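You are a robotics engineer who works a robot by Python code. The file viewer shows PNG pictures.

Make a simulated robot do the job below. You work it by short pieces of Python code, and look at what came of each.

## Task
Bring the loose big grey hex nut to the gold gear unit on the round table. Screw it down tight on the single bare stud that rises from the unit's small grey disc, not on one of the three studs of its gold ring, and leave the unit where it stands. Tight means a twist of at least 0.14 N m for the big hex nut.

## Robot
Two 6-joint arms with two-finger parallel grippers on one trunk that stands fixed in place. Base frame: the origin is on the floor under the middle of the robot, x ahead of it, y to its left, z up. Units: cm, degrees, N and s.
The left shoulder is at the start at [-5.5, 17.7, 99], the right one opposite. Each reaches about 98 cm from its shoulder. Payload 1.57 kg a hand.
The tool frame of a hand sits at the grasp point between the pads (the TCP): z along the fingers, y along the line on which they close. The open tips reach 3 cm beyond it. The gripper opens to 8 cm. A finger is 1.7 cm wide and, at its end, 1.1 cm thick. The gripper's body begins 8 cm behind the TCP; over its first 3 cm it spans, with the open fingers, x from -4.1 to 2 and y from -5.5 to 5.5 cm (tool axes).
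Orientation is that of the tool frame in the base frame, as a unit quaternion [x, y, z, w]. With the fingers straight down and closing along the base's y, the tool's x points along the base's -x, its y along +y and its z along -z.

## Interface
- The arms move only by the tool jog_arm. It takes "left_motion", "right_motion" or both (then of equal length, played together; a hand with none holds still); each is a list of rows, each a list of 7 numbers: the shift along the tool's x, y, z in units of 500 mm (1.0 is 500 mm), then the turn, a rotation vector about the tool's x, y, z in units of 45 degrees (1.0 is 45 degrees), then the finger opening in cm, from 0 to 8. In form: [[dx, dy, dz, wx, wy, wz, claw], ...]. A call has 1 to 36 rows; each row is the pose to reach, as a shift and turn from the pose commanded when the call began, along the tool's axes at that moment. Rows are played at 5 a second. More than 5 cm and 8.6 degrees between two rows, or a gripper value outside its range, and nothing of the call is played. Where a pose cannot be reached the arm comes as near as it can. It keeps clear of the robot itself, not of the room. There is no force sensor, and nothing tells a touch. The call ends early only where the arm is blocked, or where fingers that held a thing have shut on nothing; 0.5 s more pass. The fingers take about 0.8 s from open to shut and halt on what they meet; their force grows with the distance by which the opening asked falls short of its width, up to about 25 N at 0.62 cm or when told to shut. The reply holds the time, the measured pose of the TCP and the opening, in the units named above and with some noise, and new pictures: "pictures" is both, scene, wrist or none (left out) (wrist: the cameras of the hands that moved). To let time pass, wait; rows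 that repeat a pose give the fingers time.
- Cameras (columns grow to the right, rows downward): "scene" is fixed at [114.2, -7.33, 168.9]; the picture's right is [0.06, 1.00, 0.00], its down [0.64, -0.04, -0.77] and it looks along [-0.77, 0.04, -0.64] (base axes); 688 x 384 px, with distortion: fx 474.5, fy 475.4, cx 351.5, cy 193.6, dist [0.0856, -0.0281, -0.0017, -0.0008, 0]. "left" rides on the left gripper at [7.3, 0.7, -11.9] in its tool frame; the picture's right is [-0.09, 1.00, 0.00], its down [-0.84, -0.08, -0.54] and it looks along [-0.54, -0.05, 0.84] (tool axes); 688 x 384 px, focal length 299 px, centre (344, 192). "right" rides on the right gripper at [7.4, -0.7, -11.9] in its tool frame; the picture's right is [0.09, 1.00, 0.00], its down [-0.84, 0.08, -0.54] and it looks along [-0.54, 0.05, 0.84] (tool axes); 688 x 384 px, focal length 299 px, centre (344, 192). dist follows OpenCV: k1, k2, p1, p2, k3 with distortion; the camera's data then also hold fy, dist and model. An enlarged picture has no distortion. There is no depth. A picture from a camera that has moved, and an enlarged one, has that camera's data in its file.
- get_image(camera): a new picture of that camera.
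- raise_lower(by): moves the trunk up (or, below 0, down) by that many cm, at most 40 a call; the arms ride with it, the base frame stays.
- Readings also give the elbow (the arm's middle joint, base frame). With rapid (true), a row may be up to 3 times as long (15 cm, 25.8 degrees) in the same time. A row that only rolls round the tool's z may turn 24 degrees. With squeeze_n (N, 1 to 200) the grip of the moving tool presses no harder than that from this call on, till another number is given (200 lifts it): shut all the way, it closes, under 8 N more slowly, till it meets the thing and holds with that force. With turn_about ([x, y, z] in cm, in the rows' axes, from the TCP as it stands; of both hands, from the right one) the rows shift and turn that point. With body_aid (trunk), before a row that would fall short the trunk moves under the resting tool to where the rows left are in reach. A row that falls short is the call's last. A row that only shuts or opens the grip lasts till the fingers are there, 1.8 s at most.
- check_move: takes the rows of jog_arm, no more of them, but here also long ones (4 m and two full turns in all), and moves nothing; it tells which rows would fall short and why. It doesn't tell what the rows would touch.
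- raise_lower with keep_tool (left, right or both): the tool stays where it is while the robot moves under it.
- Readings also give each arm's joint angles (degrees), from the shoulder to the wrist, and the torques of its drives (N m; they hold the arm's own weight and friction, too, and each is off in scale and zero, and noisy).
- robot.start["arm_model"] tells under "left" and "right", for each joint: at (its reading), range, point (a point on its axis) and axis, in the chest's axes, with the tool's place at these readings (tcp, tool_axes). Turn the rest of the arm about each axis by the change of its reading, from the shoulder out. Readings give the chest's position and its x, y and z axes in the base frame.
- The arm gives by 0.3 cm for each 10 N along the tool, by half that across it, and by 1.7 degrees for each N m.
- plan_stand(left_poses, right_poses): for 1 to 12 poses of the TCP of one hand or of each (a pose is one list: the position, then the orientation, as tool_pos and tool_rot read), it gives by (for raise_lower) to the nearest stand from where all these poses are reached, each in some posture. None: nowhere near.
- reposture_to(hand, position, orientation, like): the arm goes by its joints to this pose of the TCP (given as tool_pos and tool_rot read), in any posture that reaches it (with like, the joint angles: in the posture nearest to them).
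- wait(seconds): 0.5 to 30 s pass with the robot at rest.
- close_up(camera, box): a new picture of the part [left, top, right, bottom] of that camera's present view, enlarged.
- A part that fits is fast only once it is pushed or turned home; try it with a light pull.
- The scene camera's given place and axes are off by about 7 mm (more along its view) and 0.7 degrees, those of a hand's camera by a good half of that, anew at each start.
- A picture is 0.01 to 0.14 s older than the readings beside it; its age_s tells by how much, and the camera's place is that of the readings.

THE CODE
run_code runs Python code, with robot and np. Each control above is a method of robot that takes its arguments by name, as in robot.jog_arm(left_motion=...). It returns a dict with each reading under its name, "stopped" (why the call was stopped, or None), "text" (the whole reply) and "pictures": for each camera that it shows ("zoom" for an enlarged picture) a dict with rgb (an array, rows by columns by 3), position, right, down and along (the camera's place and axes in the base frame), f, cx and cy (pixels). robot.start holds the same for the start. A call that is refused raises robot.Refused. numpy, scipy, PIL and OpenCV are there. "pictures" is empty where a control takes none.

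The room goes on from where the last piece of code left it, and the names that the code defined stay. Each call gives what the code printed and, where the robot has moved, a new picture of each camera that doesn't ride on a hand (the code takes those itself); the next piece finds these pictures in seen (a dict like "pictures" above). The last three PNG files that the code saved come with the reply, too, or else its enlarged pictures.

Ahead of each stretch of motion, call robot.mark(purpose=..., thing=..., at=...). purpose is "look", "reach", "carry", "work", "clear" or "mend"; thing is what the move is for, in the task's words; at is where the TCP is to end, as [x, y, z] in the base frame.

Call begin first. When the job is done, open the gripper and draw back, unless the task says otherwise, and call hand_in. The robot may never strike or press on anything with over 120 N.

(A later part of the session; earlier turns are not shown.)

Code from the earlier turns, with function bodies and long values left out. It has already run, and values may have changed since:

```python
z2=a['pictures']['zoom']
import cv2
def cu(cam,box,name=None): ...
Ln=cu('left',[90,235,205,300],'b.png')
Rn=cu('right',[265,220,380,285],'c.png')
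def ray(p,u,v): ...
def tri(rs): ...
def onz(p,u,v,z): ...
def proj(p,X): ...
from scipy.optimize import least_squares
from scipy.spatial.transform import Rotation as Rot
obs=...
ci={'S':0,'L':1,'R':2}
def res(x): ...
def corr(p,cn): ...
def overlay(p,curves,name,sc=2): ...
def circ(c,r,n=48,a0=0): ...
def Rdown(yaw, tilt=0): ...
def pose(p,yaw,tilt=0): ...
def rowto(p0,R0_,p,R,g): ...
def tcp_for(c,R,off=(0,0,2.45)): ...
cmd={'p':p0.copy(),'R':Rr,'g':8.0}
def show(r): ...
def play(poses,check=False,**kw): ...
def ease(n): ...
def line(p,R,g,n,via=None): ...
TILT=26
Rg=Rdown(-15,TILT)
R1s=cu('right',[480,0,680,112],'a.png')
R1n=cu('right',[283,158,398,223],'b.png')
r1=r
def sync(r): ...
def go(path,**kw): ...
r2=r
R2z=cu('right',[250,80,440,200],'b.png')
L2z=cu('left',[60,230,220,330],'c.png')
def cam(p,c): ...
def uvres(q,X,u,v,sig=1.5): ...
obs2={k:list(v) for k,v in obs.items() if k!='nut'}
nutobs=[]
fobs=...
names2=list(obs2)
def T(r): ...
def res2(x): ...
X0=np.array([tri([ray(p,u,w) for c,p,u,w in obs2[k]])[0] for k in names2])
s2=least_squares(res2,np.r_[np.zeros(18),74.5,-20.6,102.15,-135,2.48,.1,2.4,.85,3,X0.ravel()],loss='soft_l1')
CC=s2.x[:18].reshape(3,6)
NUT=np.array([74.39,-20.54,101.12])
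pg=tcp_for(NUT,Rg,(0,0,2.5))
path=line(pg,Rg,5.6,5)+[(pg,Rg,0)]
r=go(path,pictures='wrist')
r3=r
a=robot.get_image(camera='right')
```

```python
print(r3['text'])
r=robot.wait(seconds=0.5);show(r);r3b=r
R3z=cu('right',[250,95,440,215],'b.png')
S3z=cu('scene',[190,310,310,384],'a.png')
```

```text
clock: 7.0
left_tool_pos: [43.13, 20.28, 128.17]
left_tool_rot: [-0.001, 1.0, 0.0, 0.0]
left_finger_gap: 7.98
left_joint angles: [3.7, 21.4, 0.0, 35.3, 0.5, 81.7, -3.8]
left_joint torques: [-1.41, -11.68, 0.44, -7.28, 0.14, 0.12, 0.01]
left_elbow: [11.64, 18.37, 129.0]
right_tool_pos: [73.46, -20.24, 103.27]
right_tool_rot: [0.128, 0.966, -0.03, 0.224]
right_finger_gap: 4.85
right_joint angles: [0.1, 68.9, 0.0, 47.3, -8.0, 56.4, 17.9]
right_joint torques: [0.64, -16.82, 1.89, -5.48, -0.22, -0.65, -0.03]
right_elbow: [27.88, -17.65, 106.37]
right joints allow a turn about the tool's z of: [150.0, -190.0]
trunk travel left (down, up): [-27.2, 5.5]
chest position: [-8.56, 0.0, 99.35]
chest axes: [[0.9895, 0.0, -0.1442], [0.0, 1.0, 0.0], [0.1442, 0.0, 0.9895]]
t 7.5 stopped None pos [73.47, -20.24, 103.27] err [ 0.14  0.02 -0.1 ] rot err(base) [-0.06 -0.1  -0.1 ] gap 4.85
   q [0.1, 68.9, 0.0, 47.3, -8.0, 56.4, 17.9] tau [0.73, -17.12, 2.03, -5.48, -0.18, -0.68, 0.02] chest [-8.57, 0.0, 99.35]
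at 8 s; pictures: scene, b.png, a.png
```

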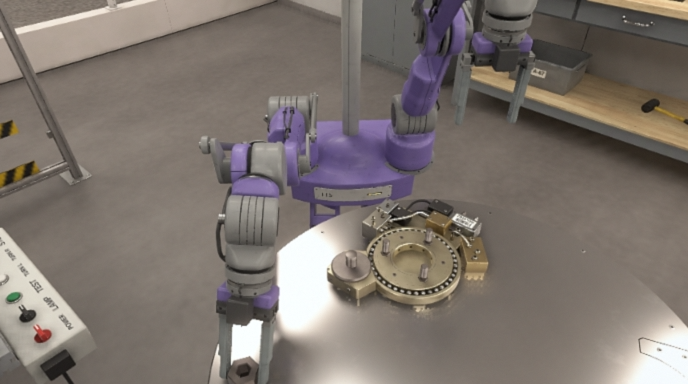

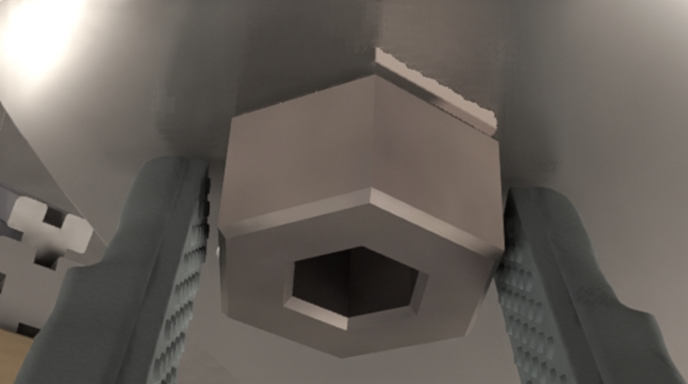

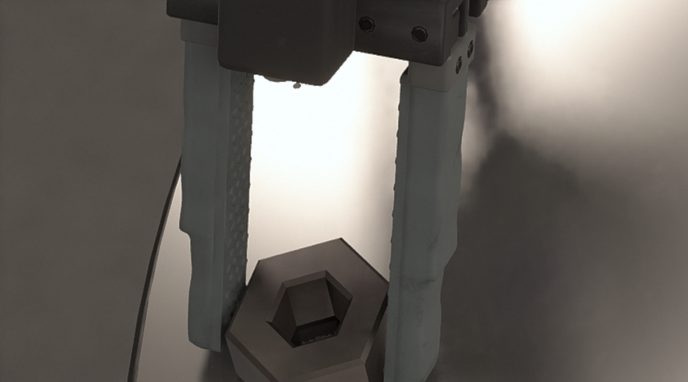

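```python
t3,R3=T(r3b)
OFF=R3.inv().apply(NUT-t3);print(OFF);OFF[1]=0
def trap(n,k=3):
    v=np.minimum(np.minimum(np.arange(1,n+1),np.arange(n,0,-1))/(k+0.0),1);return np.cumsum(v)/v.sum()
STUD=np.array([55.51,-3.50,106.17])
hover=STUD+[0,0,1.18+0.8]
c0=cmd['p']+cmd['R'].apply(OFF)
B=[c0,c0+[-1,0,7.5],hover+[3,-3,3],hover]
path=[]
n=18
for s_,sy in zip(trap(n,4),np.r_[0,0,trap(n-2,3)]):
    c=(1-s_)**3*B[0]+3*s_*(1-s_)**2*B[1]+3*s_**2*(1-s_)*B[2]+s_**3*B[3]
    R=Rdown(-15+105*sy,TILT);path.append((tcp_for(c,R,OFF),R,0));print(c.round(1),round(-15+105*sy))
robot.mark(purpose='carry',thing='big grey hex nut',at=list(map(float,path[-1][0])))
r=go(path,pictures='wrist')
if r:
    r4=r;R4=r['pictures']['right']
    R4z=cu('right',[230,55,470,215],'b.png')
    L4z=cu('left',[120,145,255,230],'c.png')
    S4z=cu('scene',[290,215,415,295],'a.png')
```

```text
[ 0.07866162 -0.04858295  2.35591851]
[ 74.2 -20.5 101.6] -15
[ 74.  -20.4 102.3] -15
[ 73.6 -20.1 103.3] -12
[ 72.7 -19.5 104.5] -8
[ 71.6 -18.5 105.6] 0
[ 70.3 -17.4 106.6] 8
[ 68.9 -16.1 107.4] 15
[ 67.3 -14.7 108.1] 22
[ 65.6 -13.1 108.6] 30
[ 64.  -11.6 109. ] 38
[ 62.3 -10.  109.3] 45
[ 60.7  -8.5 109.4] 52
[ 59.2  -7.1 109.4] 60
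[ 57.9  -5.8 109.2] 68
[ 56.7  -4.7 108.9] 75
[ 56.   -4.  108.6] 82
[ 55.7  -3.7 108.3] 88
[ 55.5  -3.5 108.2] 90
NOT PLAYED right hand would fall short: row 10, 11, 12, 13, 14, 15, 16, 17, 18 (row 10: joint 3 at its end (1 is at the shoulder); short by 2.3 cm and 7.0 degrees; another posture of the arm reaches the last pose; with body_aid the robot looks for a place from which the rows are in reach)
at 8 s; pictures: scene
```

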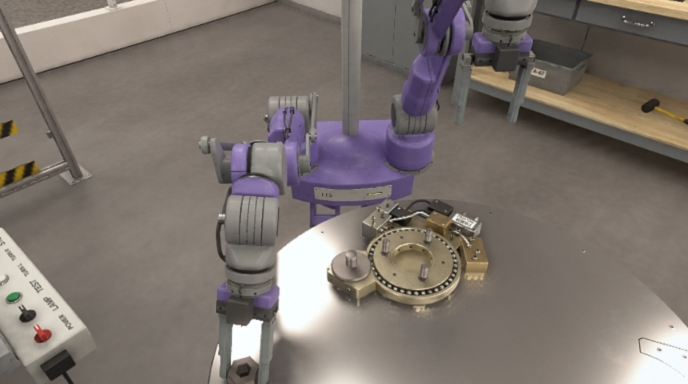

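```python
def carry(yend,n,npos,lag,h1=6.5,h2=2):
    B=[c0,c0+[-1.5,0,h1],hover+[3,-4,h2],hover];path=[]
    for s_,sy in zip(np.r_[trap(npos,4),np.ones(n-npos)],np.r_[np.zeros(lag),trap(n-lag,3)]):
        c=(1-s_)**3*B[0]+3*s_*(1-s_)**2*B[1]+3*s_**2*(1-s_)*B[2]+s_**3*B[3]
        R=Rdown(-15+(yend+15)*sy,TILT);path.append((tcp_for(c,R,OFF),R,0))
    return path
for a in [(90,19,16,4),(90,20,14,5),(75,17,15,4),(60,16,15,4),(45,15,15,5)]:
    print(a,play(carry(*a),check=True))
```

```text
(90, 19, 16, 4) right hand would fall short: row 8, 9, 10, 11, 12, 13, 14, 15, 16, 17, 18, 19 (row 8: joint 3 at its end (1 is at the shoulder); short by 2.5 cm and 8.0 degrees; another posture of the arm reaches the last pose; with body_aid the robot looks for a place from which the rows are in reach)
(90, 20, 14, 5) right hand would fall short: row 7, 8, 9, 10, 11, 12, 13, 14, 15, 16, 17, 18, 19, 20 (row 7: joint 3 at its end (1 is at the shoulder); short by 2.1 cm and 4.0 degrees; another posture of the arm reaches the last pose; with body_aid the robot looks for a place from which the rows are in reach)
(75, 17, 15, 4) right hand would fall short: row 7, 8, 9, 10, 11, 12, 13, 14, 15, 16, 17 (row 7: joint 3 at its end (1 is at the shoulder); short by 1.0 cm and 3.0 degrees; another posture of the arm reaches the last pose; with body_aid the robot looks for a place from which the rows are in reach)
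(60, 16, 15, 4) right hand would fall short: row 7, 8, 9, 10, 11, 12, 13, 14, 15, 16 (row 7: joint 3 at its end (1 is at the shoulder); short by 1.0 cm and 3.0 degrees; another posture of the arm reaches the last pose; with body_aid the robot looks for a place from which the rows are in reach)
(45, 15, 15, 5) right hand would fall short: row 7, 8, 9, 10, 11, 12, 13, 14, 15 (row 7: joint 3 at its end (1 is at the shoulder); short by 0.8 cm and 1.0 degrees; another posture of the arm reaches the last pose; with body_aid the robot looks for a place from which the rows are in reach)
at 8 s; pictures: scene
```

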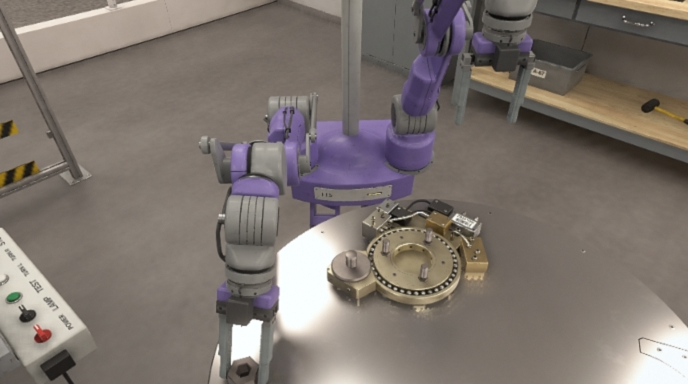

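```python
def P(c,y,t=TILT,g=0):
    R=Rdown(y,t);return (tcp_for(c,R,OFF),R,g)
tests={
'up3':[P(c0+[0,0,3],-15)],
'up5back3':[P(c0+[-3,0,5],-15)],
'back10':[P(c0+[-3,0,5],-15),P(c0+[-10,0,7],-15)],
'back19':[P(c0+[-3,0,5],-15),P(c0+[-19,0,7],-15)],
'direct-15':[P(c0+[-3,0,5],-15),P(hover,-15)],
'direct30':[P(c0+[-3,0,5],-15),P(hover,30)],
'direct60':[P(c0+[-3,0,5],-15),P(hover,60)],
'direct90':[P(c0+[-3,0,5],-15),P(hover,90)],
'direct90b':[P(hover,90)],
}
for k,v in tests.items(): print(k,play(v,check=True))
```

```text
up3 every row is in reach
up5back3 every row is in reach
back10 right hand would fall short: row 2 (row 2: joint 3 at its end (1 is at the shoulder); short by 2.9 cm and 0.0 degrees; another posture of the arm reaches the last pose; with body_aid the robot looks for a place from which the rows are in reach)
back19 right hand would fall short: row 2 (row 2: joint 3 at its end (1 is at the shoulder); short by 12.0 cm and 0.0 degrees; another posture of the arm reaches the last pose; with body_aid the robot looks for a place from which the rows are in reach)
direct-15 right hand would fall short: row 2 (row 2: joint 3 at its end (1 is at the shoulder); short by 16.9 cm and 0.0 degrees; another posture of the arm reaches the last pose; with body_aid the robot looks for a place from which the rows are in reach)
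direct30 right hand would fall short: row 2 (row 2: joint 3 at its end (1 is at the shoulder); short by 17.0 cm and 34.0 degrees; another posture of the arm reaches the last pose; with body_aid the robot looks for a place from which the rows are in reach)
direct60 right hand would fall short: row 2 (row 2: joint 3 at its end (1 is at the shoulder); short by 16.5 cm and 56.0 degrees; another posture of the arm reaches the last pose; with body_aid the robot looks for a place from which the rows are in reach)
direct90 right hand would fall short: row 2 (row 2: joint 3 at its end (1 is at the shoulder); short by 15.2 cm and 73.0 degrees; another posture of the arm reaches the last pose; with body_aid the robot looks for a place from which the rows are in reach)
direct90b right hand would fall short: row 1 (row 1: joint 3 at its end (1 is at the shoulder); short by 12.9 cm and 53.0 degrees; another posture of the arm reaches the last pose; with body_aid the robot looks for a place from which the rows are in reach)
at 8 s; pictures: scene
```

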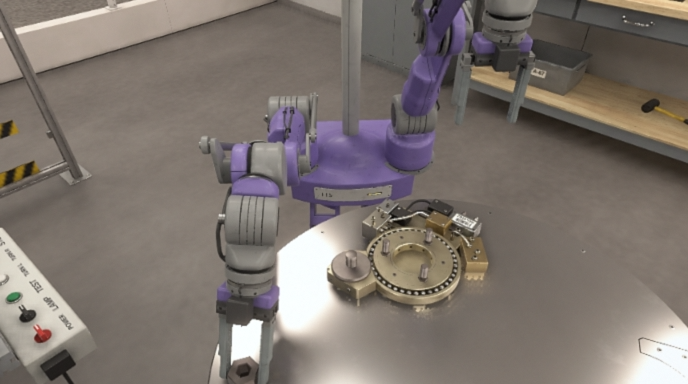

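```python
def fk(q,r):
    Cp=np.array(r['chest position']);CA=np.array(r['chest axes']).T
    a=np.radians(q);R1_=Rot.from_euler('z',-a[0])
    el=np.array([3,-17.66,0])+R1_.apply(34.32*np.array([np.sin(a[1]),0,np.cos(a[1])]))
    w=el+R1_.apply(31.68*np.array([np.sin(a[3]),0,np.cos(a[3])])+[10,0,0])
    Rw=R1_*Rot.from_euler('x',a[4])*Rot.from_euler('y',a[5]+np.pi/2)*Rot.from_euler('z',a[6])
    t=w+Rw.apply([0,0,22.0])
    return Cp+CA@t,Rot.from_matrix(CA)*Rw,Cp+CA@el
for rr in (robot.start,r1,r2,r3b):
    t,R,e=fk(rr['right_joint angles'],rr);t_,R_=T(rr);print((t-t_).round(2),np.degrees((R*R_.inv()).as_rotvec()).round(2))
def ik(p,R,q0,r):
    def f(x):
        q=np.insert(x,2,0);t,Rq,_=fk(q,r);return np.r_[t-p,np.degrees((Rq*R.inv()).as_rotvec())]
    s=least_squares(f,np.delete(np.array(q0,float),2));return np.insert(s.x,2,0),s.cost
pl,Rl,_=P(c0+[-1,0,4.5],-15)
qa,c=ik(pl,Rl,r3b['right_joint angles'],r3b);print(qa.round(1),c)
for yend in (90,75,60):
    ph,Rh,_=P(hover+[0,0,1.2],yend)
    qb,c=ik(ph,Rh,[-5,20,0,70,20,70,-yend],r3b);print(yend,qb.round(1),c)
    if yend==90:
      for s_ in np.linspace(0,1,13):
        t,R,e=fk(qa+(qb-qa)*s_,r3b);print('  ',(t+R.apply(OFF)).round(1))
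for y in (90,60,30,0,-30,-60):
    print(y,ik(*P(hover-[0,0,1],y)[:2],[-5,20,0,70,20,70,-y],r3b)[0].round(1))
print(ik(STUD+[0,0,3],Rdown(0),[-5,20,0,70,20,70,0],r3b)[0].round(1))
```

```text
[-0.03  0.1   0.12] [ 0.04 -0.04  0.08]
[-0.    0.04  0.04] [ 0.18  0.18 -0.06]
[-0.07 -0.09 -0.04] [ 0.02 -0.08 -0.07]
[-0.15 -0.11  0.  ] [-0.12 -0.23  0.02]
[ 0.1 54.5  0.  54.5 -7.7 56.7 17.7] 0.00017817271072565562
90 [ -3.6  27.8   0.   70.7  25.8  81.  -90.3] 1.3068684265618073e-28
   [ 73.2 -20.5 105.7]
   [ 72.2 -19.2 105.8]
   [ 71.  -17.8 105.9]
   [ 69.7 -16.3 106. ]
   [ 68.4 -14.9 106.2]
   [ 67.  -13.5 106.4]
   [ 65.6 -12.  106.7]
   [ 64.1 -10.5 107. ]
   [ 62.5  -9.1 107.4]
   [ 60.8  -7.6 107.8]
   [ 59.1  -6.2 108.3]
   [ 57.3  -4.8 108.8]
   [ 55.5  -3.5 109.4]
75 [ -4.2  21.8   0.   74.3  24.9  74.2 -76.1] 3.52621290353304e-18
60 [ -5.6  16.9   0.   76.8  21.8  67.5 -60.4] 1.8450674127877318e-28
90 [ -3.6  27.1   0.   75.2  25.8  81.  -90.4]
60 [ -5.6  16.7   0.   80.9  21.9  67.6 -60.5]
30 [-10.7  10.7   0.   83.5   8.3  57.5 -22.7]
0 [-17.2  10.5   0.   83.9 -11.4  57.4  20.6]
-30 [-22.5  16.1   0.   82.1 -25.4  67.5  58.6]
-60 [-24.6  26.1   0.   77.1 -29.7  81.   88.7]
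[-14.2  31.8   0.   68.6  -2.1  82.   14.4]
at 8 s; pictures: none, as the robot has not moved
```

```python
ph,Rh,_=P(hover+[0,0,1.0],90)
robot.mark(purpose='carry',thing='big grey hex nut',at=list(map(float,ph)))
pl,Rl,_=P(c0+[-1.8,0.3,4.7],-15)
r=go(line(pl,Rl,0,5),pictures='wrist')
if r:
    r4=r
    R4z=cu('right',[250,95,440,215],'b.png')
    S4z=cu('scene',[180,300,310,384],'a.png')
```

```text
t 9.0 stopped None pos [71.58, -20.07, 108.16] err [ 0.05 -0.11  0.09] rot err(base) [ 0.02 -0.11  0.03] gap 4.85
   q [-0.2, 62.1, 0.0, 45.3, -8.1, 56.5, 18.1] tau [1.11, -16.06, 2.37, -5.82, -0.24, -0.67, -0.1] chest [-8.54, -0.01, 99.35]
at 9 s; pictures: scene, b.png, a.png
```

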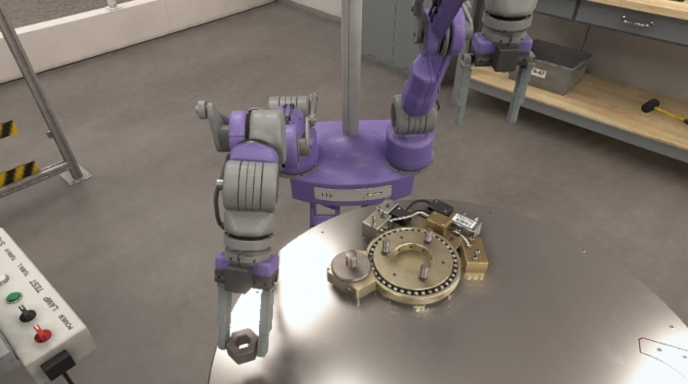

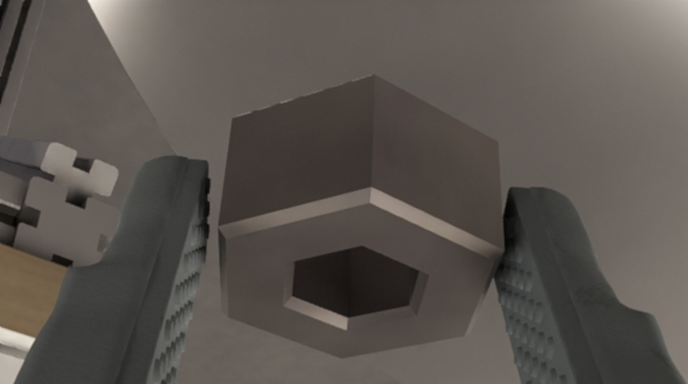

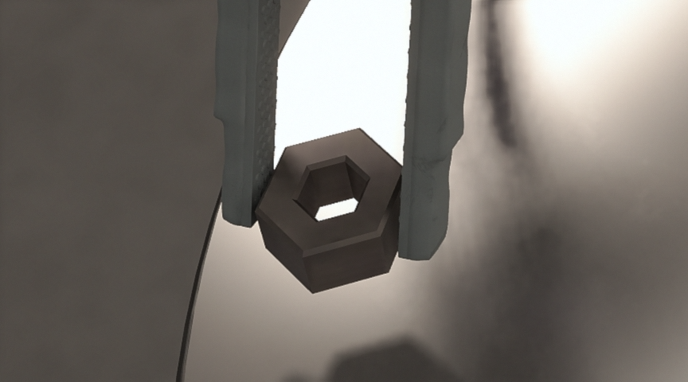

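```python
qa=np.array(r4['right_joint angles']);qb,c=ik(ph,Rh,[-5,20,0,70,20,70,-90],r4)
pts=np.array([(lambda t,R,e:t+R.apply(OFF))(*fk(qa+(qb-qa)*s_,r4)) for s_ in np.linspace(0,1,21)])
near=np.linalg.norm(pts[:,:2]-STUD[:2],axis=1)<5.5
print(qb.round(1),pts[near].round(1),pts[:,2].min())
assert pts[near,2].min()>107.7
r=robot.reposture_to(hand='right',position=list(map(float,ph)),orientation=list(map(float,Rh.as_quat())),like=list(map(float,qb)))
cmd['p'],cmd['R']=ph,Rh
show(r);print(r['text']);r5=r
R5z=cu('right',[230,55,470,215],'b.png')
L5z=cu('left',[110,145,255,235],'c.png')
S5z=cu('scene',[285,210,420,295],'a.png')
```

```text
[ -3.7  27.7   0.   71.1  25.8  80.9 -90.3] [[ 59.1  -5.9 108.5]
 [ 57.9  -5.1 108.7]
 [ 56.7  -4.3 108.9]
 [ 55.5  -3.5 109.2]] 105.8980832272329
Traceback (most recent call last):
  File "code20", line 7, in <module>
    r=robot.reposture_to(hand='right',position=list(map(float,ph)),orientation=list(map(float,Rh.as_quat())),like=list(map(float,qb)))
Refused: it found no way there; nothing moved
at 9 s; pictures: scene
```

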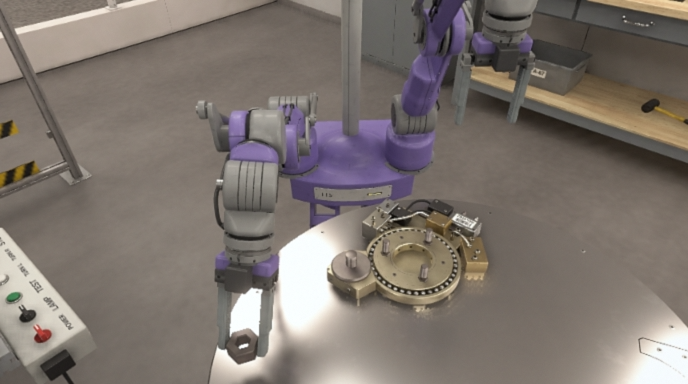

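```python
def jpath(qa,qb,n,k=3):
    return [(lambda t,R,e:(t,R,0))(*fk(qa+(qb-qa)*s_,r4)) for s_ in trap(n,k)]
for n in (16,24,34):
    print(n,play(jpath(qa,qb,n),check=True))
```

```text
16 right hand would fall short: row 15, 16 (row 15: joint 3 at its end (1 is at the shoulder); short by 0.8 cm and 3.0 degrees; another posture of the arm reaches the last pose; with body_aid the robot looks for a place from which the rows are in reach)
24 right hand would fall short: row 23, 24 (row 23: joint 3 at its end (1 is at the shoulder); short by 1.0 cm and 3.0 degrees; another posture of the arm reaches the last pose; with body_aid the robot looks for a place from which the rows are in reach)
34 right hand would fall short: row 32, 33, 34 (row 32: joint 3 at its end (1 is at the shoulder); short by 0.6 cm and 2.0 degrees; another posture of the arm reaches the last pose; with body_aid the robot looks for a place from which the rows are in reach)
at 9 s; pictures: scene
```

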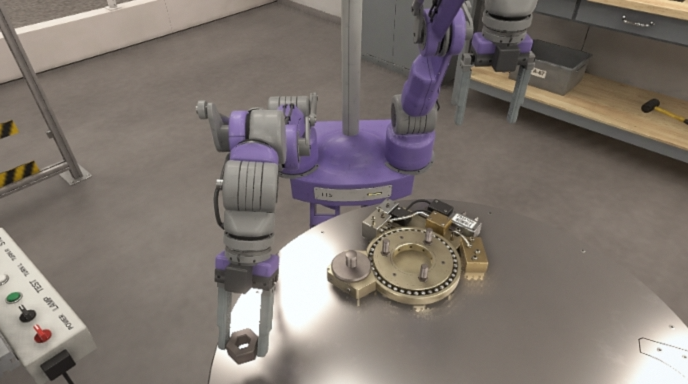

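```python
r5=None
for dz in (2,3,4,5.5,7):
    ph,Rh,_=P(hover+[0,0,dz],90)
    qb,c=ik(ph,Rh,[-5,20,0,70,20,70,-90],r4)
    robot.mark(purpose='carry',thing='big grey hex nut',at=list(map(float,ph)))
    try:
        r5=robot.reposture_to(hand='right',position=list(map(float,ph)),orientation=list(map(float,Rh.as_quat())),like=list(map(float,qb)))
        break
    except robot.Refused as e: print(dz,qb.round(1),e)
if r5:
    cmd['p'],cmd['R']=ph,Rh
    show(r5);print(r5['text'])
    R5z=cu('right',[220,20,480,215],'b.png')
    L5z=cu('left',[100,145,255,245],'c.png')
    S5z=cu('scene',[280,200,425,295],'a.png')
```

```text
2 [ -3.7  28.2   0.   68.9  25.8  80.9 -90.3] it found no way there; nothing moved
3 [ -3.7  28.8   0.   66.7  25.8  80.9 -90.3] it found no way there; nothing moved
4 [ -3.7  29.6   0.   64.2  25.8  80.9 -90.3] it found no way there; nothing moved
5.5 [ -3.7  31.2   0.   60.2  25.7  80.9 -90.3] it found no way there; nothing moved
7 [ -3.7  33.5   0.   55.4  25.7  80.9 -90.3] it found no way there; nothing moved
at 9 s; pictures: scene
```

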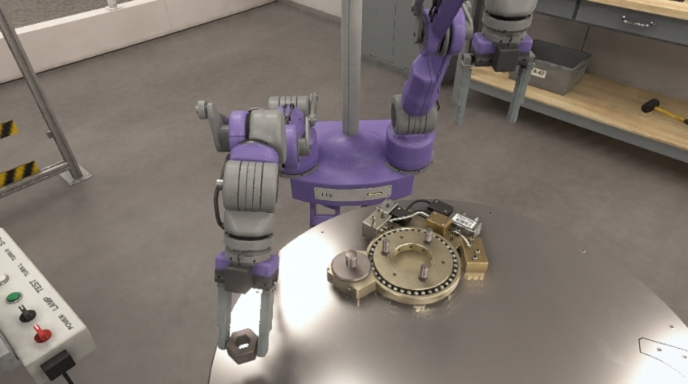

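```python
ph,Rh,_=P(hover+[0,0,0.3],90)
qb,c=ik(ph,Rh,[-5,20,0,70,20,70,-90],r4)
CA=np.array(r4['chest axes']).T
def sing_path(a1,a2,over,f1=0.15,f2=0.35,n1=4,n2=4,n3=11):
    q1=qa+(qb-qa)*f1;q1[1]=q1[3]=a1
    q2=qa+(qb-qa)*f2;q2[1]=q2[3]=a2
    qs=[(qa+(q1-qa)*s_,over*s_) for s_ in np.arange(1,n1+1)/n1]+[(q1+(q2-q1)*s_,over) for s_ in np.arange(1,n2+1)/n2]+[(q2+(qb-q2)*s_,0) for s_ in np.arange(1,n3+1)/n3]
    out=[]
    for q,o in qs:
        t,R,e=fk(q,r4);a=np.radians((q[1]+q[3])/2)
        out.append((t+o*CA@np.array([np.sin(a),0,np.cos(a)]),R,0))
    return out
for a1,a2 in ((52,48),(52,44),(50,40)):
    for over in (0.0,0.2,0.4):
        pth=sing_path(a1,a2,over)
        print(a1,a2,over,max(p[0][2] for p in pth).round(1),play(pth,check=True)[:140])
```

```text
52 48 0.0 113.1 right hand would fall short: row 19 (row 19: joint 3 at its end (1 is at the shoulder); short by 1.7 cm and 7.0 degrees; another posture of 
52 48 0.2 113.2 every row is in reach
52 48 0.4 113.3 right hand would fall short: row 3, 4, 5, 6, 7, 8 (row 3: the arm is stretched; short by 0.5 cm and 2.0 degrees; another posture of the arm 
52 44 0.0 116.8 right hand would fall short: row 18, 19 (row 18: joint 3 at its end (1 is at the shoulder); short by 0.6 cm and 2.0 degrees; another posture
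52 44 0.2 116.9 every row is in reach
52 44 0.4 117.0 right hand would fall short: row 3, 4, 5, 6, 7, 8 (row 3: the arm is stretched; short by 0.5 cm and 2.0 degrees; another posture of the arm 
50 40 0.0 120.3 right hand would fall short: row 18, 19 (row 18: joint 3 at its end (1 is at the shoulder); short by 0.9 cm and 3.0 degrees; another posture
50 40 0.2 120.5 right hand would fall short: row 6 (row 6: the arm is stretched; short by 3.1 cm and 5.0 degrees; another posture of the arm reaches the las
50 40 0.4 120.6 right hand would fall short: row 4, 5, 6, 7, 8 (row 4: the arm is stretched; short by 0.7 cm and 2.0 degrees; another posture of the arm rea
at 9 s; pictures: scene
```

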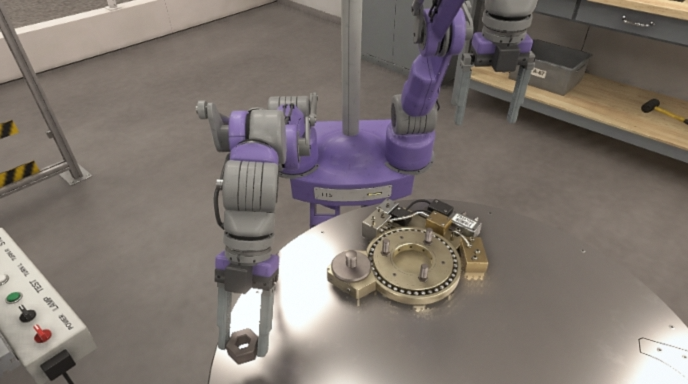

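```python
ph,Rh,_=P(hover+[0,0,0.6],90)
qb,c=ik(ph,Rh,[-5,20,0,70,20,70,-90],r4)
def sing_path(a1,a2,over,f1=0.12,f2=0.36):
    q1=qa+(qb-qa)*f1;q1[1]=q1[3]=a1
    q2=qa+(qb-qa)*f2;q2[1]=q2[3]=a2
    v=np.r_[np.ones(9),.8,.5,.25]
    qs=[(qa+(q1-qa)*s_,over*s_) for s_ in (.2,.55,1)]+[(q1+(q2-q1)*s_,over) for s_ in np.arange(1,5)/4]+[(q2+(qb-q2)*s_,0) for s_ in np.cumsum(v)/v.sum()]
    out=[]
    for q,o in qs:
        t,R,e=fk(q,r4);a=np.radians((q[1]+q[3])/2)
        out.append((t+o*CA@np.array([np.sin(a),0,np.cos(a)]),R,0))
    out[-1]=(ph,Rh,0)
    return out
ok=[]
for over in (0.05,0.1,0.15,0.2,0.25,0.3,0.35):
    t=play(sing_path(52,47.5,over),check=True);print(over,t[:100])
    if 'every row' in t: ok.append(over)
pth=sing_path(52,47.5,float(np.median(ok)))
print(np.array([p+R.apply(OFF) for p,R,g in pth]).round(1))
robot.mark(purpose='carry',thing='big grey hex nut',at=list(map(float,ph)))
r5=go(pth,pictures='wrist')
if r5:
    print(r5['text'])
    R5z=cu('right',[230,55,470,215],'b.png')
    L5z=cu('left',[110,145,255,235],'c.png')
    S5z=cu('scene',[285,210,420,295],'a.png')
```

```text
0.05 every row is in reach
0.1 every row is in reach
0.15 every row is in reach
0.2 every row is in reach
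0.25 every row is in reach
0.3 right hand would fall short: row 5, 6 (row 5: the arm is stretched; short by 0.8 cm and 3.0 degrees;
0.35 right hand would fall short: row 3, 4, 5, 6, 7 (row 3: the arm is stretched; short by 0.6 cm and 2.0
[[ 72.3 -19.9 106.3]
 [ 71.8 -19.2 107. ]
 [ 71.  -18.3 107.7]
 [ 69.7 -17.4 108.6]
 [ 68.4 -16.4 109.5]
 [ 67.1 -15.4 110.4]
 [ 65.8 -14.4 111.3]
 [ 65.1 -13.3 111. ]
 [ 64.4 -12.3 110.8]
 [ 63.7 -11.2 110.5]
 [ 62.9 -10.2 110.3]
 [ 61.9  -9.1 110. ]
 [ 61.   -8.1 109.8]
 [ 59.9  -7.  109.6]
 [ 58.8  -6.  109.3]
 [ 57.5  -5.  109.1]
 [ 56.5  -4.2 108.9]
 [ 55.9  -3.7 108.8]
 [ 55.5  -3.5 108.8]]
t 13.2 stopped None pos [55.39, -4.41, 110.82] err [-0.12  0.05 -0.08] rot err(base) [-0.27 -0.1   0.06] gap 4.85
   q [-3.8, 27.5, 0.0, 72.2, 25.6, 80.8, -90.3] tau [0.63, -12.52, 2.15, -6.56, 0.33, 0.13, -0.07] chest [-8.56, 0.0, 99.35]
clock: 13.2
left_tool_pos: [43.14, 20.29, 128.16]
left_tool_rot: [-0.001, 1.0, 0.0, 0.0]
left_finger_gap: 7.98
left_joint angles: [3.7, 21.4, 0.0, 35.3, 0.5, 81.7, -3.8]
left_joint torques: [-1.63, -12.08, 0.38, -7.51, 0.16, 0.06, 0.04]
left_elbow: [11.64, 18.37, 129.0]
right_tool_pos: [55.39, -4.41, 110.82]
right_tool_rot: [0.69, -0.689, -0.157, -0.158]
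right_finger_gap: 4.85
right_joint angles: [-3.8, 27.5, 0.0, 72.2, 25.6, 80.8, -90.3]
right_joint torques: [0.63, -12.52, 2.15, -6.56, 0.33, 0.13, -0.07]
right_elbow: [14.58, -16.74, 126.95]
right joints allow a turn about the tool's z of: [260.0, -80.0]
trunk travel left (down, up): [-27.2, 5.5]
chest position: [-8.56, 0.0, 99.35]
chest axes: [[0.9895, 0.0, -0.1443], [0.0, 1.0, 0.0], [0.1443, 0.0, 0.9895]]
at 13 s; pictures: scene, b.png, c.png, a.png
```

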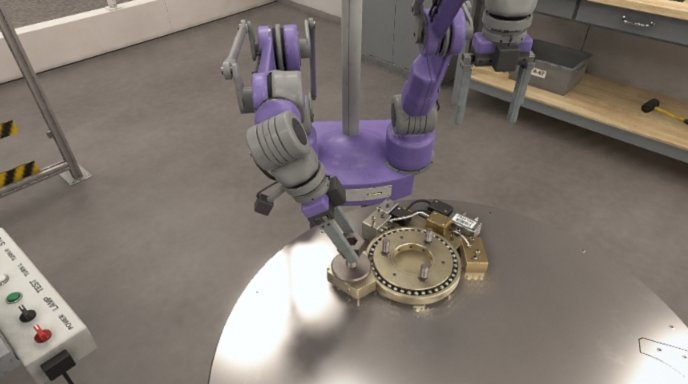

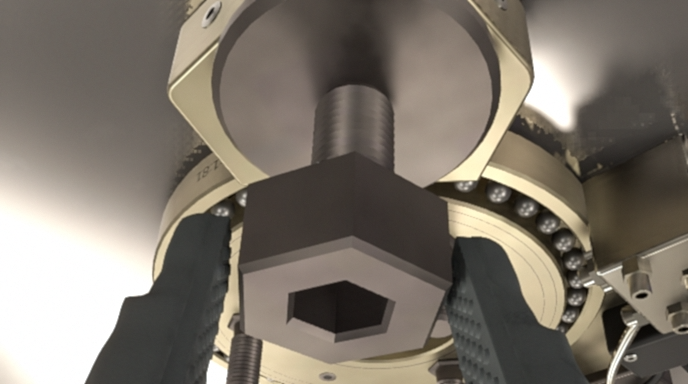

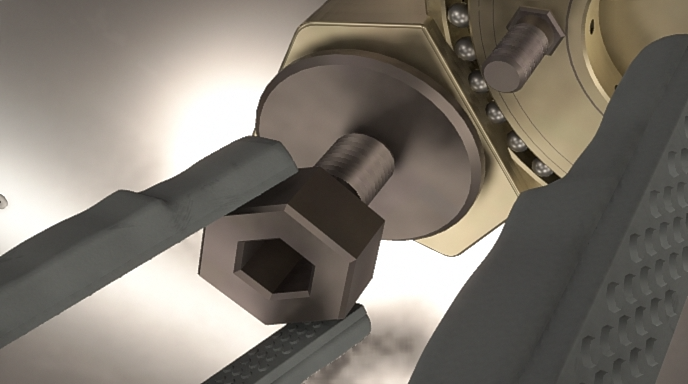

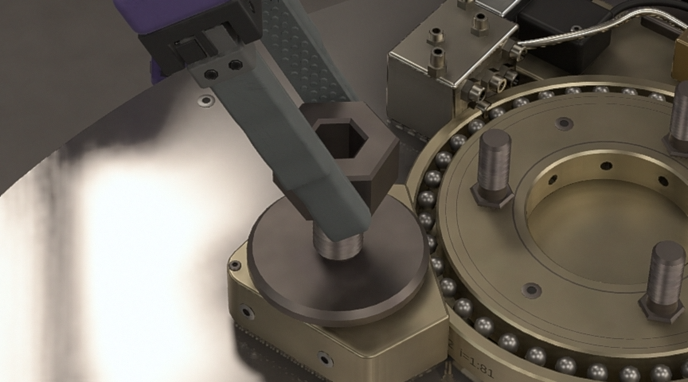

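```python
S5z=cu('scene',[295,222,410,287]);L5z=cu('left',[115,152,240,222])
def nutcurves(c,head):
    c=np.array(c);cs=[circ(c+[0,0,1.18],2.29,6,head),circ(c+[0,0,1.05],2.42,6,head),circ(c-[0,0,1.05],2.42,6,head),circ(c+[0,0,1.18],1.24,6,head)]
    return cs
def studcurves(s): return [circ(s,1.0),circ([s[0],s[1],103.52],1.0),circ([s[0],s[1],103.52],3.42)]
t5,R5=T(r5);nc=t5+R5.apply(OFF);print(nc)
for p,cn,nm in((S5z,'S','a.png'),(R5z,'R','b.png'),(L5z,'L','c.png')):
    q=cam(p,CC[ci[cn]]);q['rgb']=(255*(q['rgb']/255.)**0.65).astype(np.uint8)
    overlay(q,nutcurves(nc,90)+studcurves(STUD),nm)
```

```text
[ 55.3926388   -3.45792567 108.66359392]
at 13 s; pictures: a.png, b.png, c.png
```

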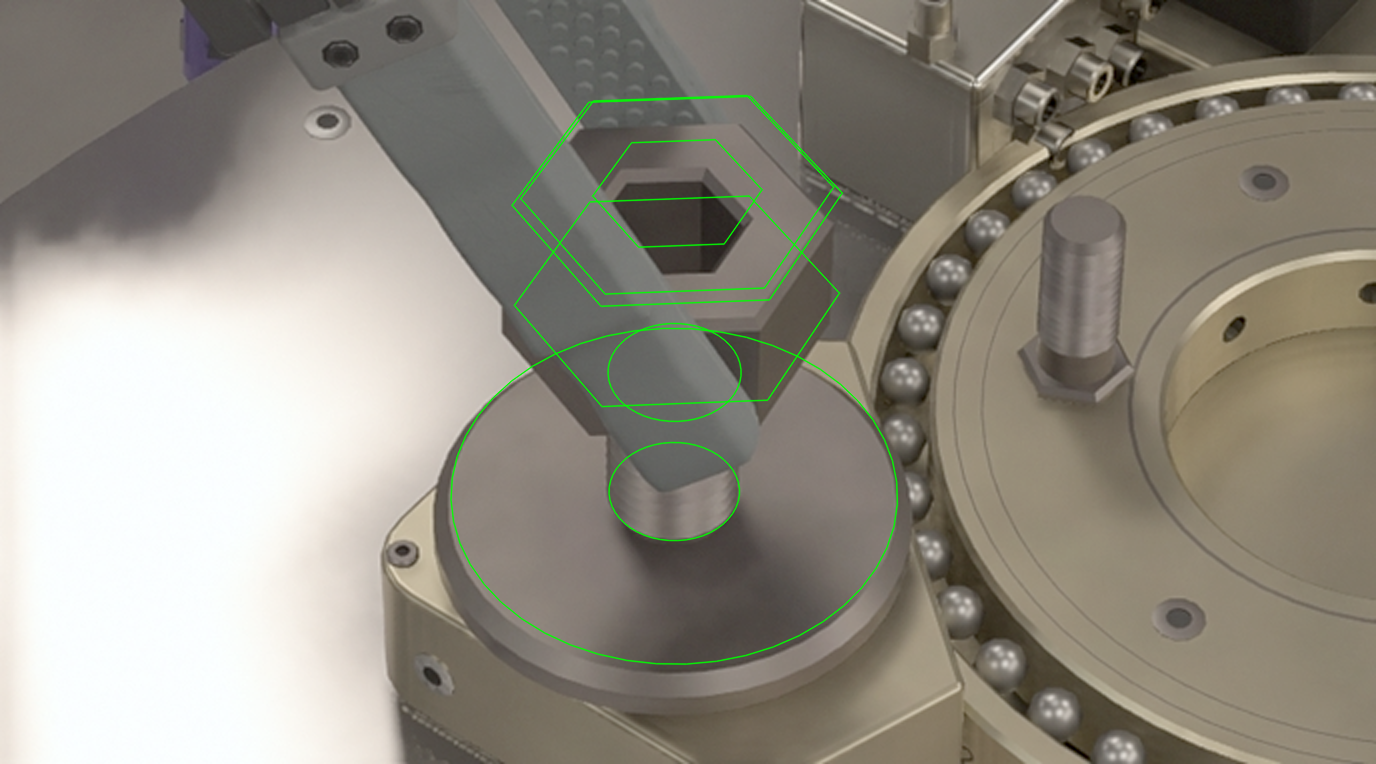

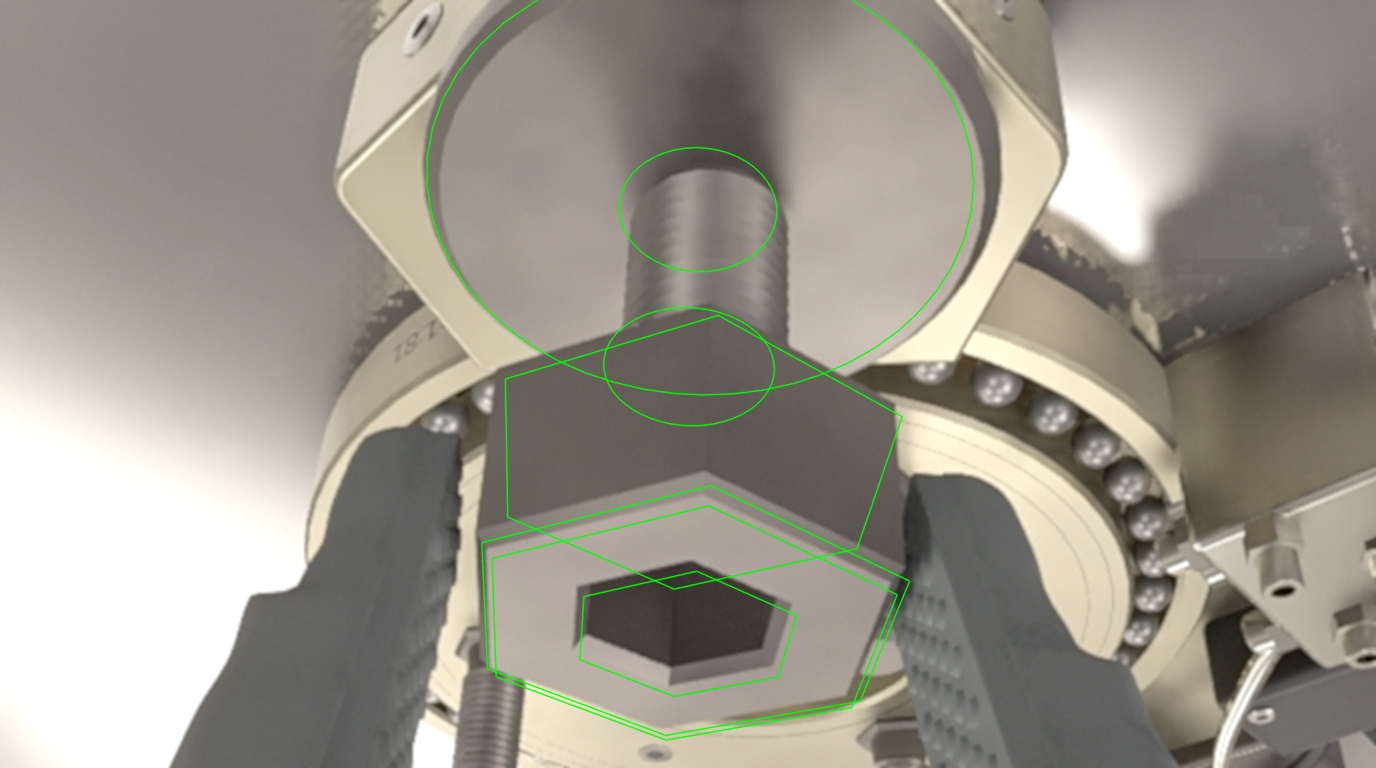

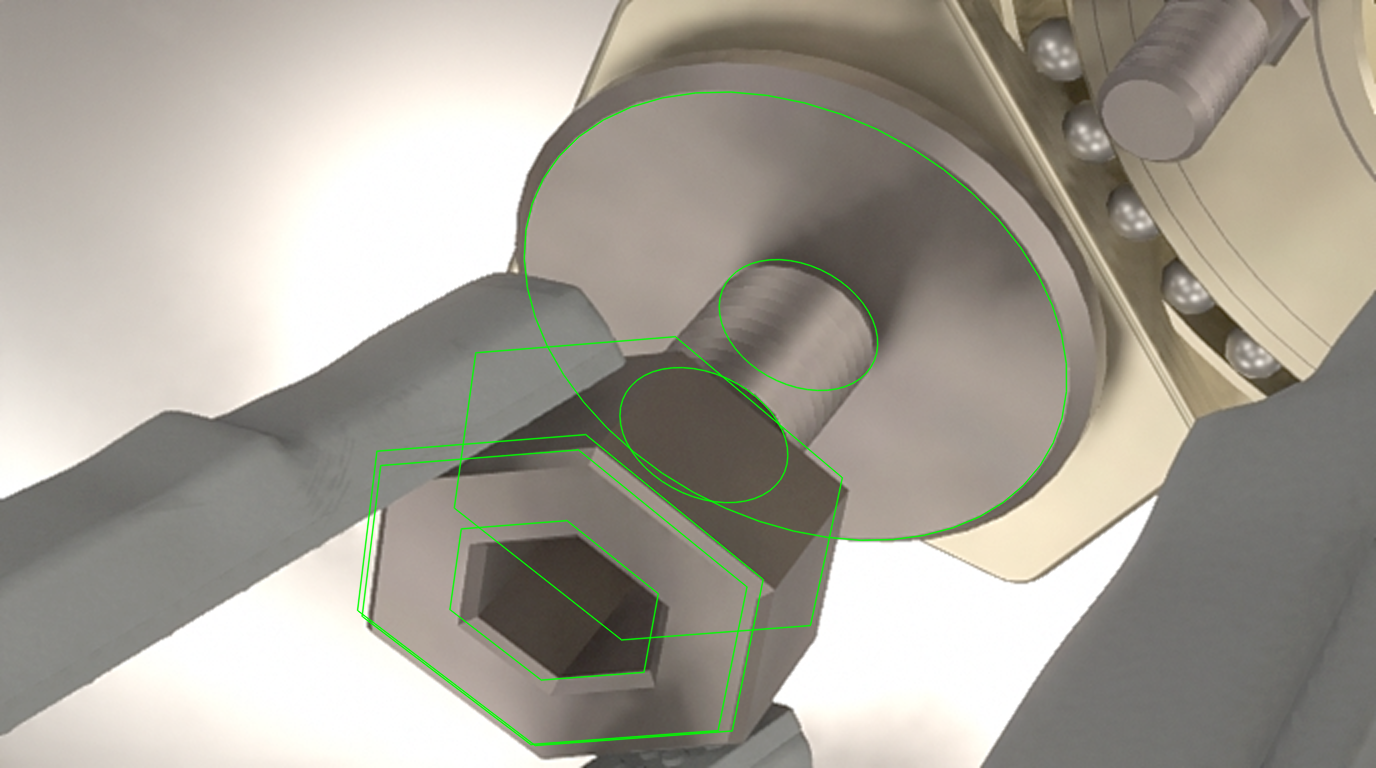

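```python
views={'S':cam(S5z,CC[0]),'L':cam(L5z,CC[1]),'R':cam(R5z,CC[2])}
npts={'S':[('t',150,740,124),('t',90,822,222),('t',30,755,316),('t',210,580,129),('o',90,832,224),('o',30,760,331),('b',90,830,321),('b',-30,590,435),('b',-90,503,334),('h',150,707,167),('h',90,752,218),('h',30,714,272),('h',210,621,170)],
'L':[('o',150,596,447),('t',150,588,466),('o',90,775,590),('t',90,756,600),('t',30,729,742),('t',-30,544,758),('o',-90,367,626),('b',90,848,490),('b',30,816,636),('b',150,680,351),('h',150,577,534),('h',90,669,607),('h',30,655,686),('h',-30,552,695),('h',-90,458,624),('h',210,470,543)],
'R':[('o',-90,705,471),('t',-90,703,495),('o',-30,478,530),('t',-30,489,548),('o',210,905,565),('t',210,890,582),('t',150,846,696),('t',90,663,728),('b',-90,710,302),('b',-30,496,370),('b',210,895,403),('h',-90,692,560),('h',-30,578,587),('h',30,574,650),('h',90,669,686),('h',150,773,666),('h',210,792,604)]}
# disc top-face edge points and stud silhouette points
dpts={'S':[(674,671),(450,497),(897,497),(530,622),(830,614)],'L':[(720,92),(525,250),(1067,375),(880,540),(950,178)],'R':[(438,165),(986,180),(480,52),(935,52),(500,317),(900,337)]}
spts={'S':[(608,470),(740,480)],'L':[(700,316),(838,410)],'R':[(624,315),(629,232),(789,340),(788,237)]}
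def edge_refine(q,c,rad,n=90,w=5):
    g=cv2.GaussianBlur(cv2.cvtColor(q['rgb'],cv2.COLOR_RGB2GRAY).astype(np.float32),(0,0),1.0)
    return g
def npoint(n,kind,a):
    rad,z={'t':(n[6]-n[7],n[8]/2),'o':(n[6],n[8]/2-n[7]),'b':(n[6],-n[8]/2+n[7]),'h':(n[9],n[8]/2)}[kind]
    return n[:3]+Rot.from_rotvec(np.radians(n[3:6])).apply([rad*np.cos(np.radians(a)),rad*np.sin(np.radians(a)),z])
def res3(x):
    n=x[:10];rd,rs=x[10:12];c=x[12:].reshape(3,6);r=[]
    for k,q0 in views.items():
        q=cam(q0,c[ci[k]])
        for kind,a,u,v in npts[k]: r+=list((proj(q,npoint(n,kind,a))-np.array([u,v])/2)/1.0)
        for u,v in dpts[k]: r.append((np.linalg.norm(onz(q,u/2,v/2,103.52)[:2]-STUD[:2])-rd)/0.035)
        for u,v in spts[k]:
            o,d=ray(q,u/2,v/2);nn=np.cross(d,[0,0,1]);nn/=np.linalg.norm(nn);r.append((abs((STUD-o)@nn)-rs)/0.02)
        r+=list(c[ci[k]]/0.3)
    r+=[(n[6]-2.43)/0.02]
    return np.array(r)
s3=least_squares(res3,np.r_[nc,0,0,0,2.42,.13,2.36,1.24,3.42,1,np.zeros(18)],loss='soft_l1')
print(s3.cost,len(s3.fun),s3.x[:12].round(3),s3.x[12:].reshape(3,6).round(2))
print('sd',np.sqrt(np.diag(np.linalg.inv(s3.jac.T@s3.jac)))[:6].round(3))
print('nut - stud',(s3.x[:3]-STUD).round(3))
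```

```text
28.328366206914474 135 [ 5.56680e+01 -3.57900e+00  1.08509e+02 -5.31000e-01  2.90000e-02
  2.30000e-02  2.42600e+00  1.56000e-01  2.37200e+00  1.24900e+00
  3.40800e+00  9.92000e-01] [[ 0.18 -0.13 -0.05 -0.   -0.08  0.2 ]
 [-0.08  0.06  0.06 -0.07  0.03  0.33]
 [-0.26 -0.14  0.04 -0.18  0.2   0.49]]
sd [0.018 0.021 0.03  0.28  0.269 0.26 ]
nut - stud [ 0.158 -0.079  2.339]
at 13 s; pictures: none, as the robot has not moved
```

```python
N5=s3.x[:3].copy()
tgt=cmd['p']+np.array([-0.158,0.079,-0.9])
robot.mark(purpose='carry',thing='big grey hex nut',at=list(map(float,tgt-[0,0,0.5])))
r6=go(line(tgt,cmd['R'],0,3),pictures='wrist')
def track(p0_,p1_,box,m=60):
    g0=cv2.cvtColor(p0_['rgb'],cv2.COLOR_RGB2GRAY).astype(np.float32);g1=cv2.cvtColor(p1_['rgb'],cv2.COLOR_RGB2GRAY).astype(np.float32)
    l,t,r_,b=box;Tm=g0[t:b,l:r_]
    M=cv2.matchTemplate(g1,Tm,cv2.TM_CCOEFF_NORMED);y,x=np.unravel_index(M.argmax(),M.shape)
    sub=lambda a,b,c:0.5*(a-c)/(a-2*b+c)
    return np.array([x+sub(*M[y,x-1:x+2])-l,y+sub(*M[y-1:y+2,x])-t]),M.max()
CL=s3.x[12:].reshape(3,6)
def fix(p,k): return cam(cam(p,CC[ci[k]]),CL[ci[k]])
def snap():
    return cu('scene',[295,222,410,287]),cu('left',[115,152,240,222]),cu('right',[230,55,470,215])
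def nut_by_track(Sz,Lz):
    top=N5+[0,0,1.18]
    dS,a=track(S5z,Sz,(300,72,390,150));dL,b=track(L5z,Lz,(215,255,350,360))
    X,e=tri([ray(fix(Sz,'S'),*(proj(fix(S5z,'S'),top)+dS)),ray(fix(Lz,'L'),*(proj(fix(L5z,'L'),top)+dL))])
    print('match',a,b,'res',np.round(e,3));return X-[0,0,1.18]
def ov3(sn,nc,head):
    for p,cn,nm in zip(sn,'SLR',('a.png','c.png','b.png')):
        q=fix(p,cn);q['rgb']=(255*(q['rgb']/255.)**0.65).astype(np.uint8)
        overlay(q,nutcurves(nc,head)+studcurves(STUD),nm)
sn6=snap();N6=nut_by_track(*sn6[:2]);print('nut-stud',(N6-STUD).round(3))
ov3(sn6,N6,90)
```

```text
t 14.1 stopped None pos [55.5, -4.31, 109.81] err [ 0.15  0.07 -0.19] rot err(base) [-0.25 -0.08 -0.02] gap 4.85
   q [-3.8, 26.7, 0.0, 74.3, 25.5, 80.8, -90.2] tau [0.64, -12.25, 2.09, -7.05, 0.42, 0.11, -0.03] chest [-8.57, 0.01, 99.35]
match 0.9905674 0.97444654 res [0.012 0.012]
nut-stud [ 0.004 -0.016  1.417]
at 14 s; pictures: scene, a.png, c.png, b.png
```

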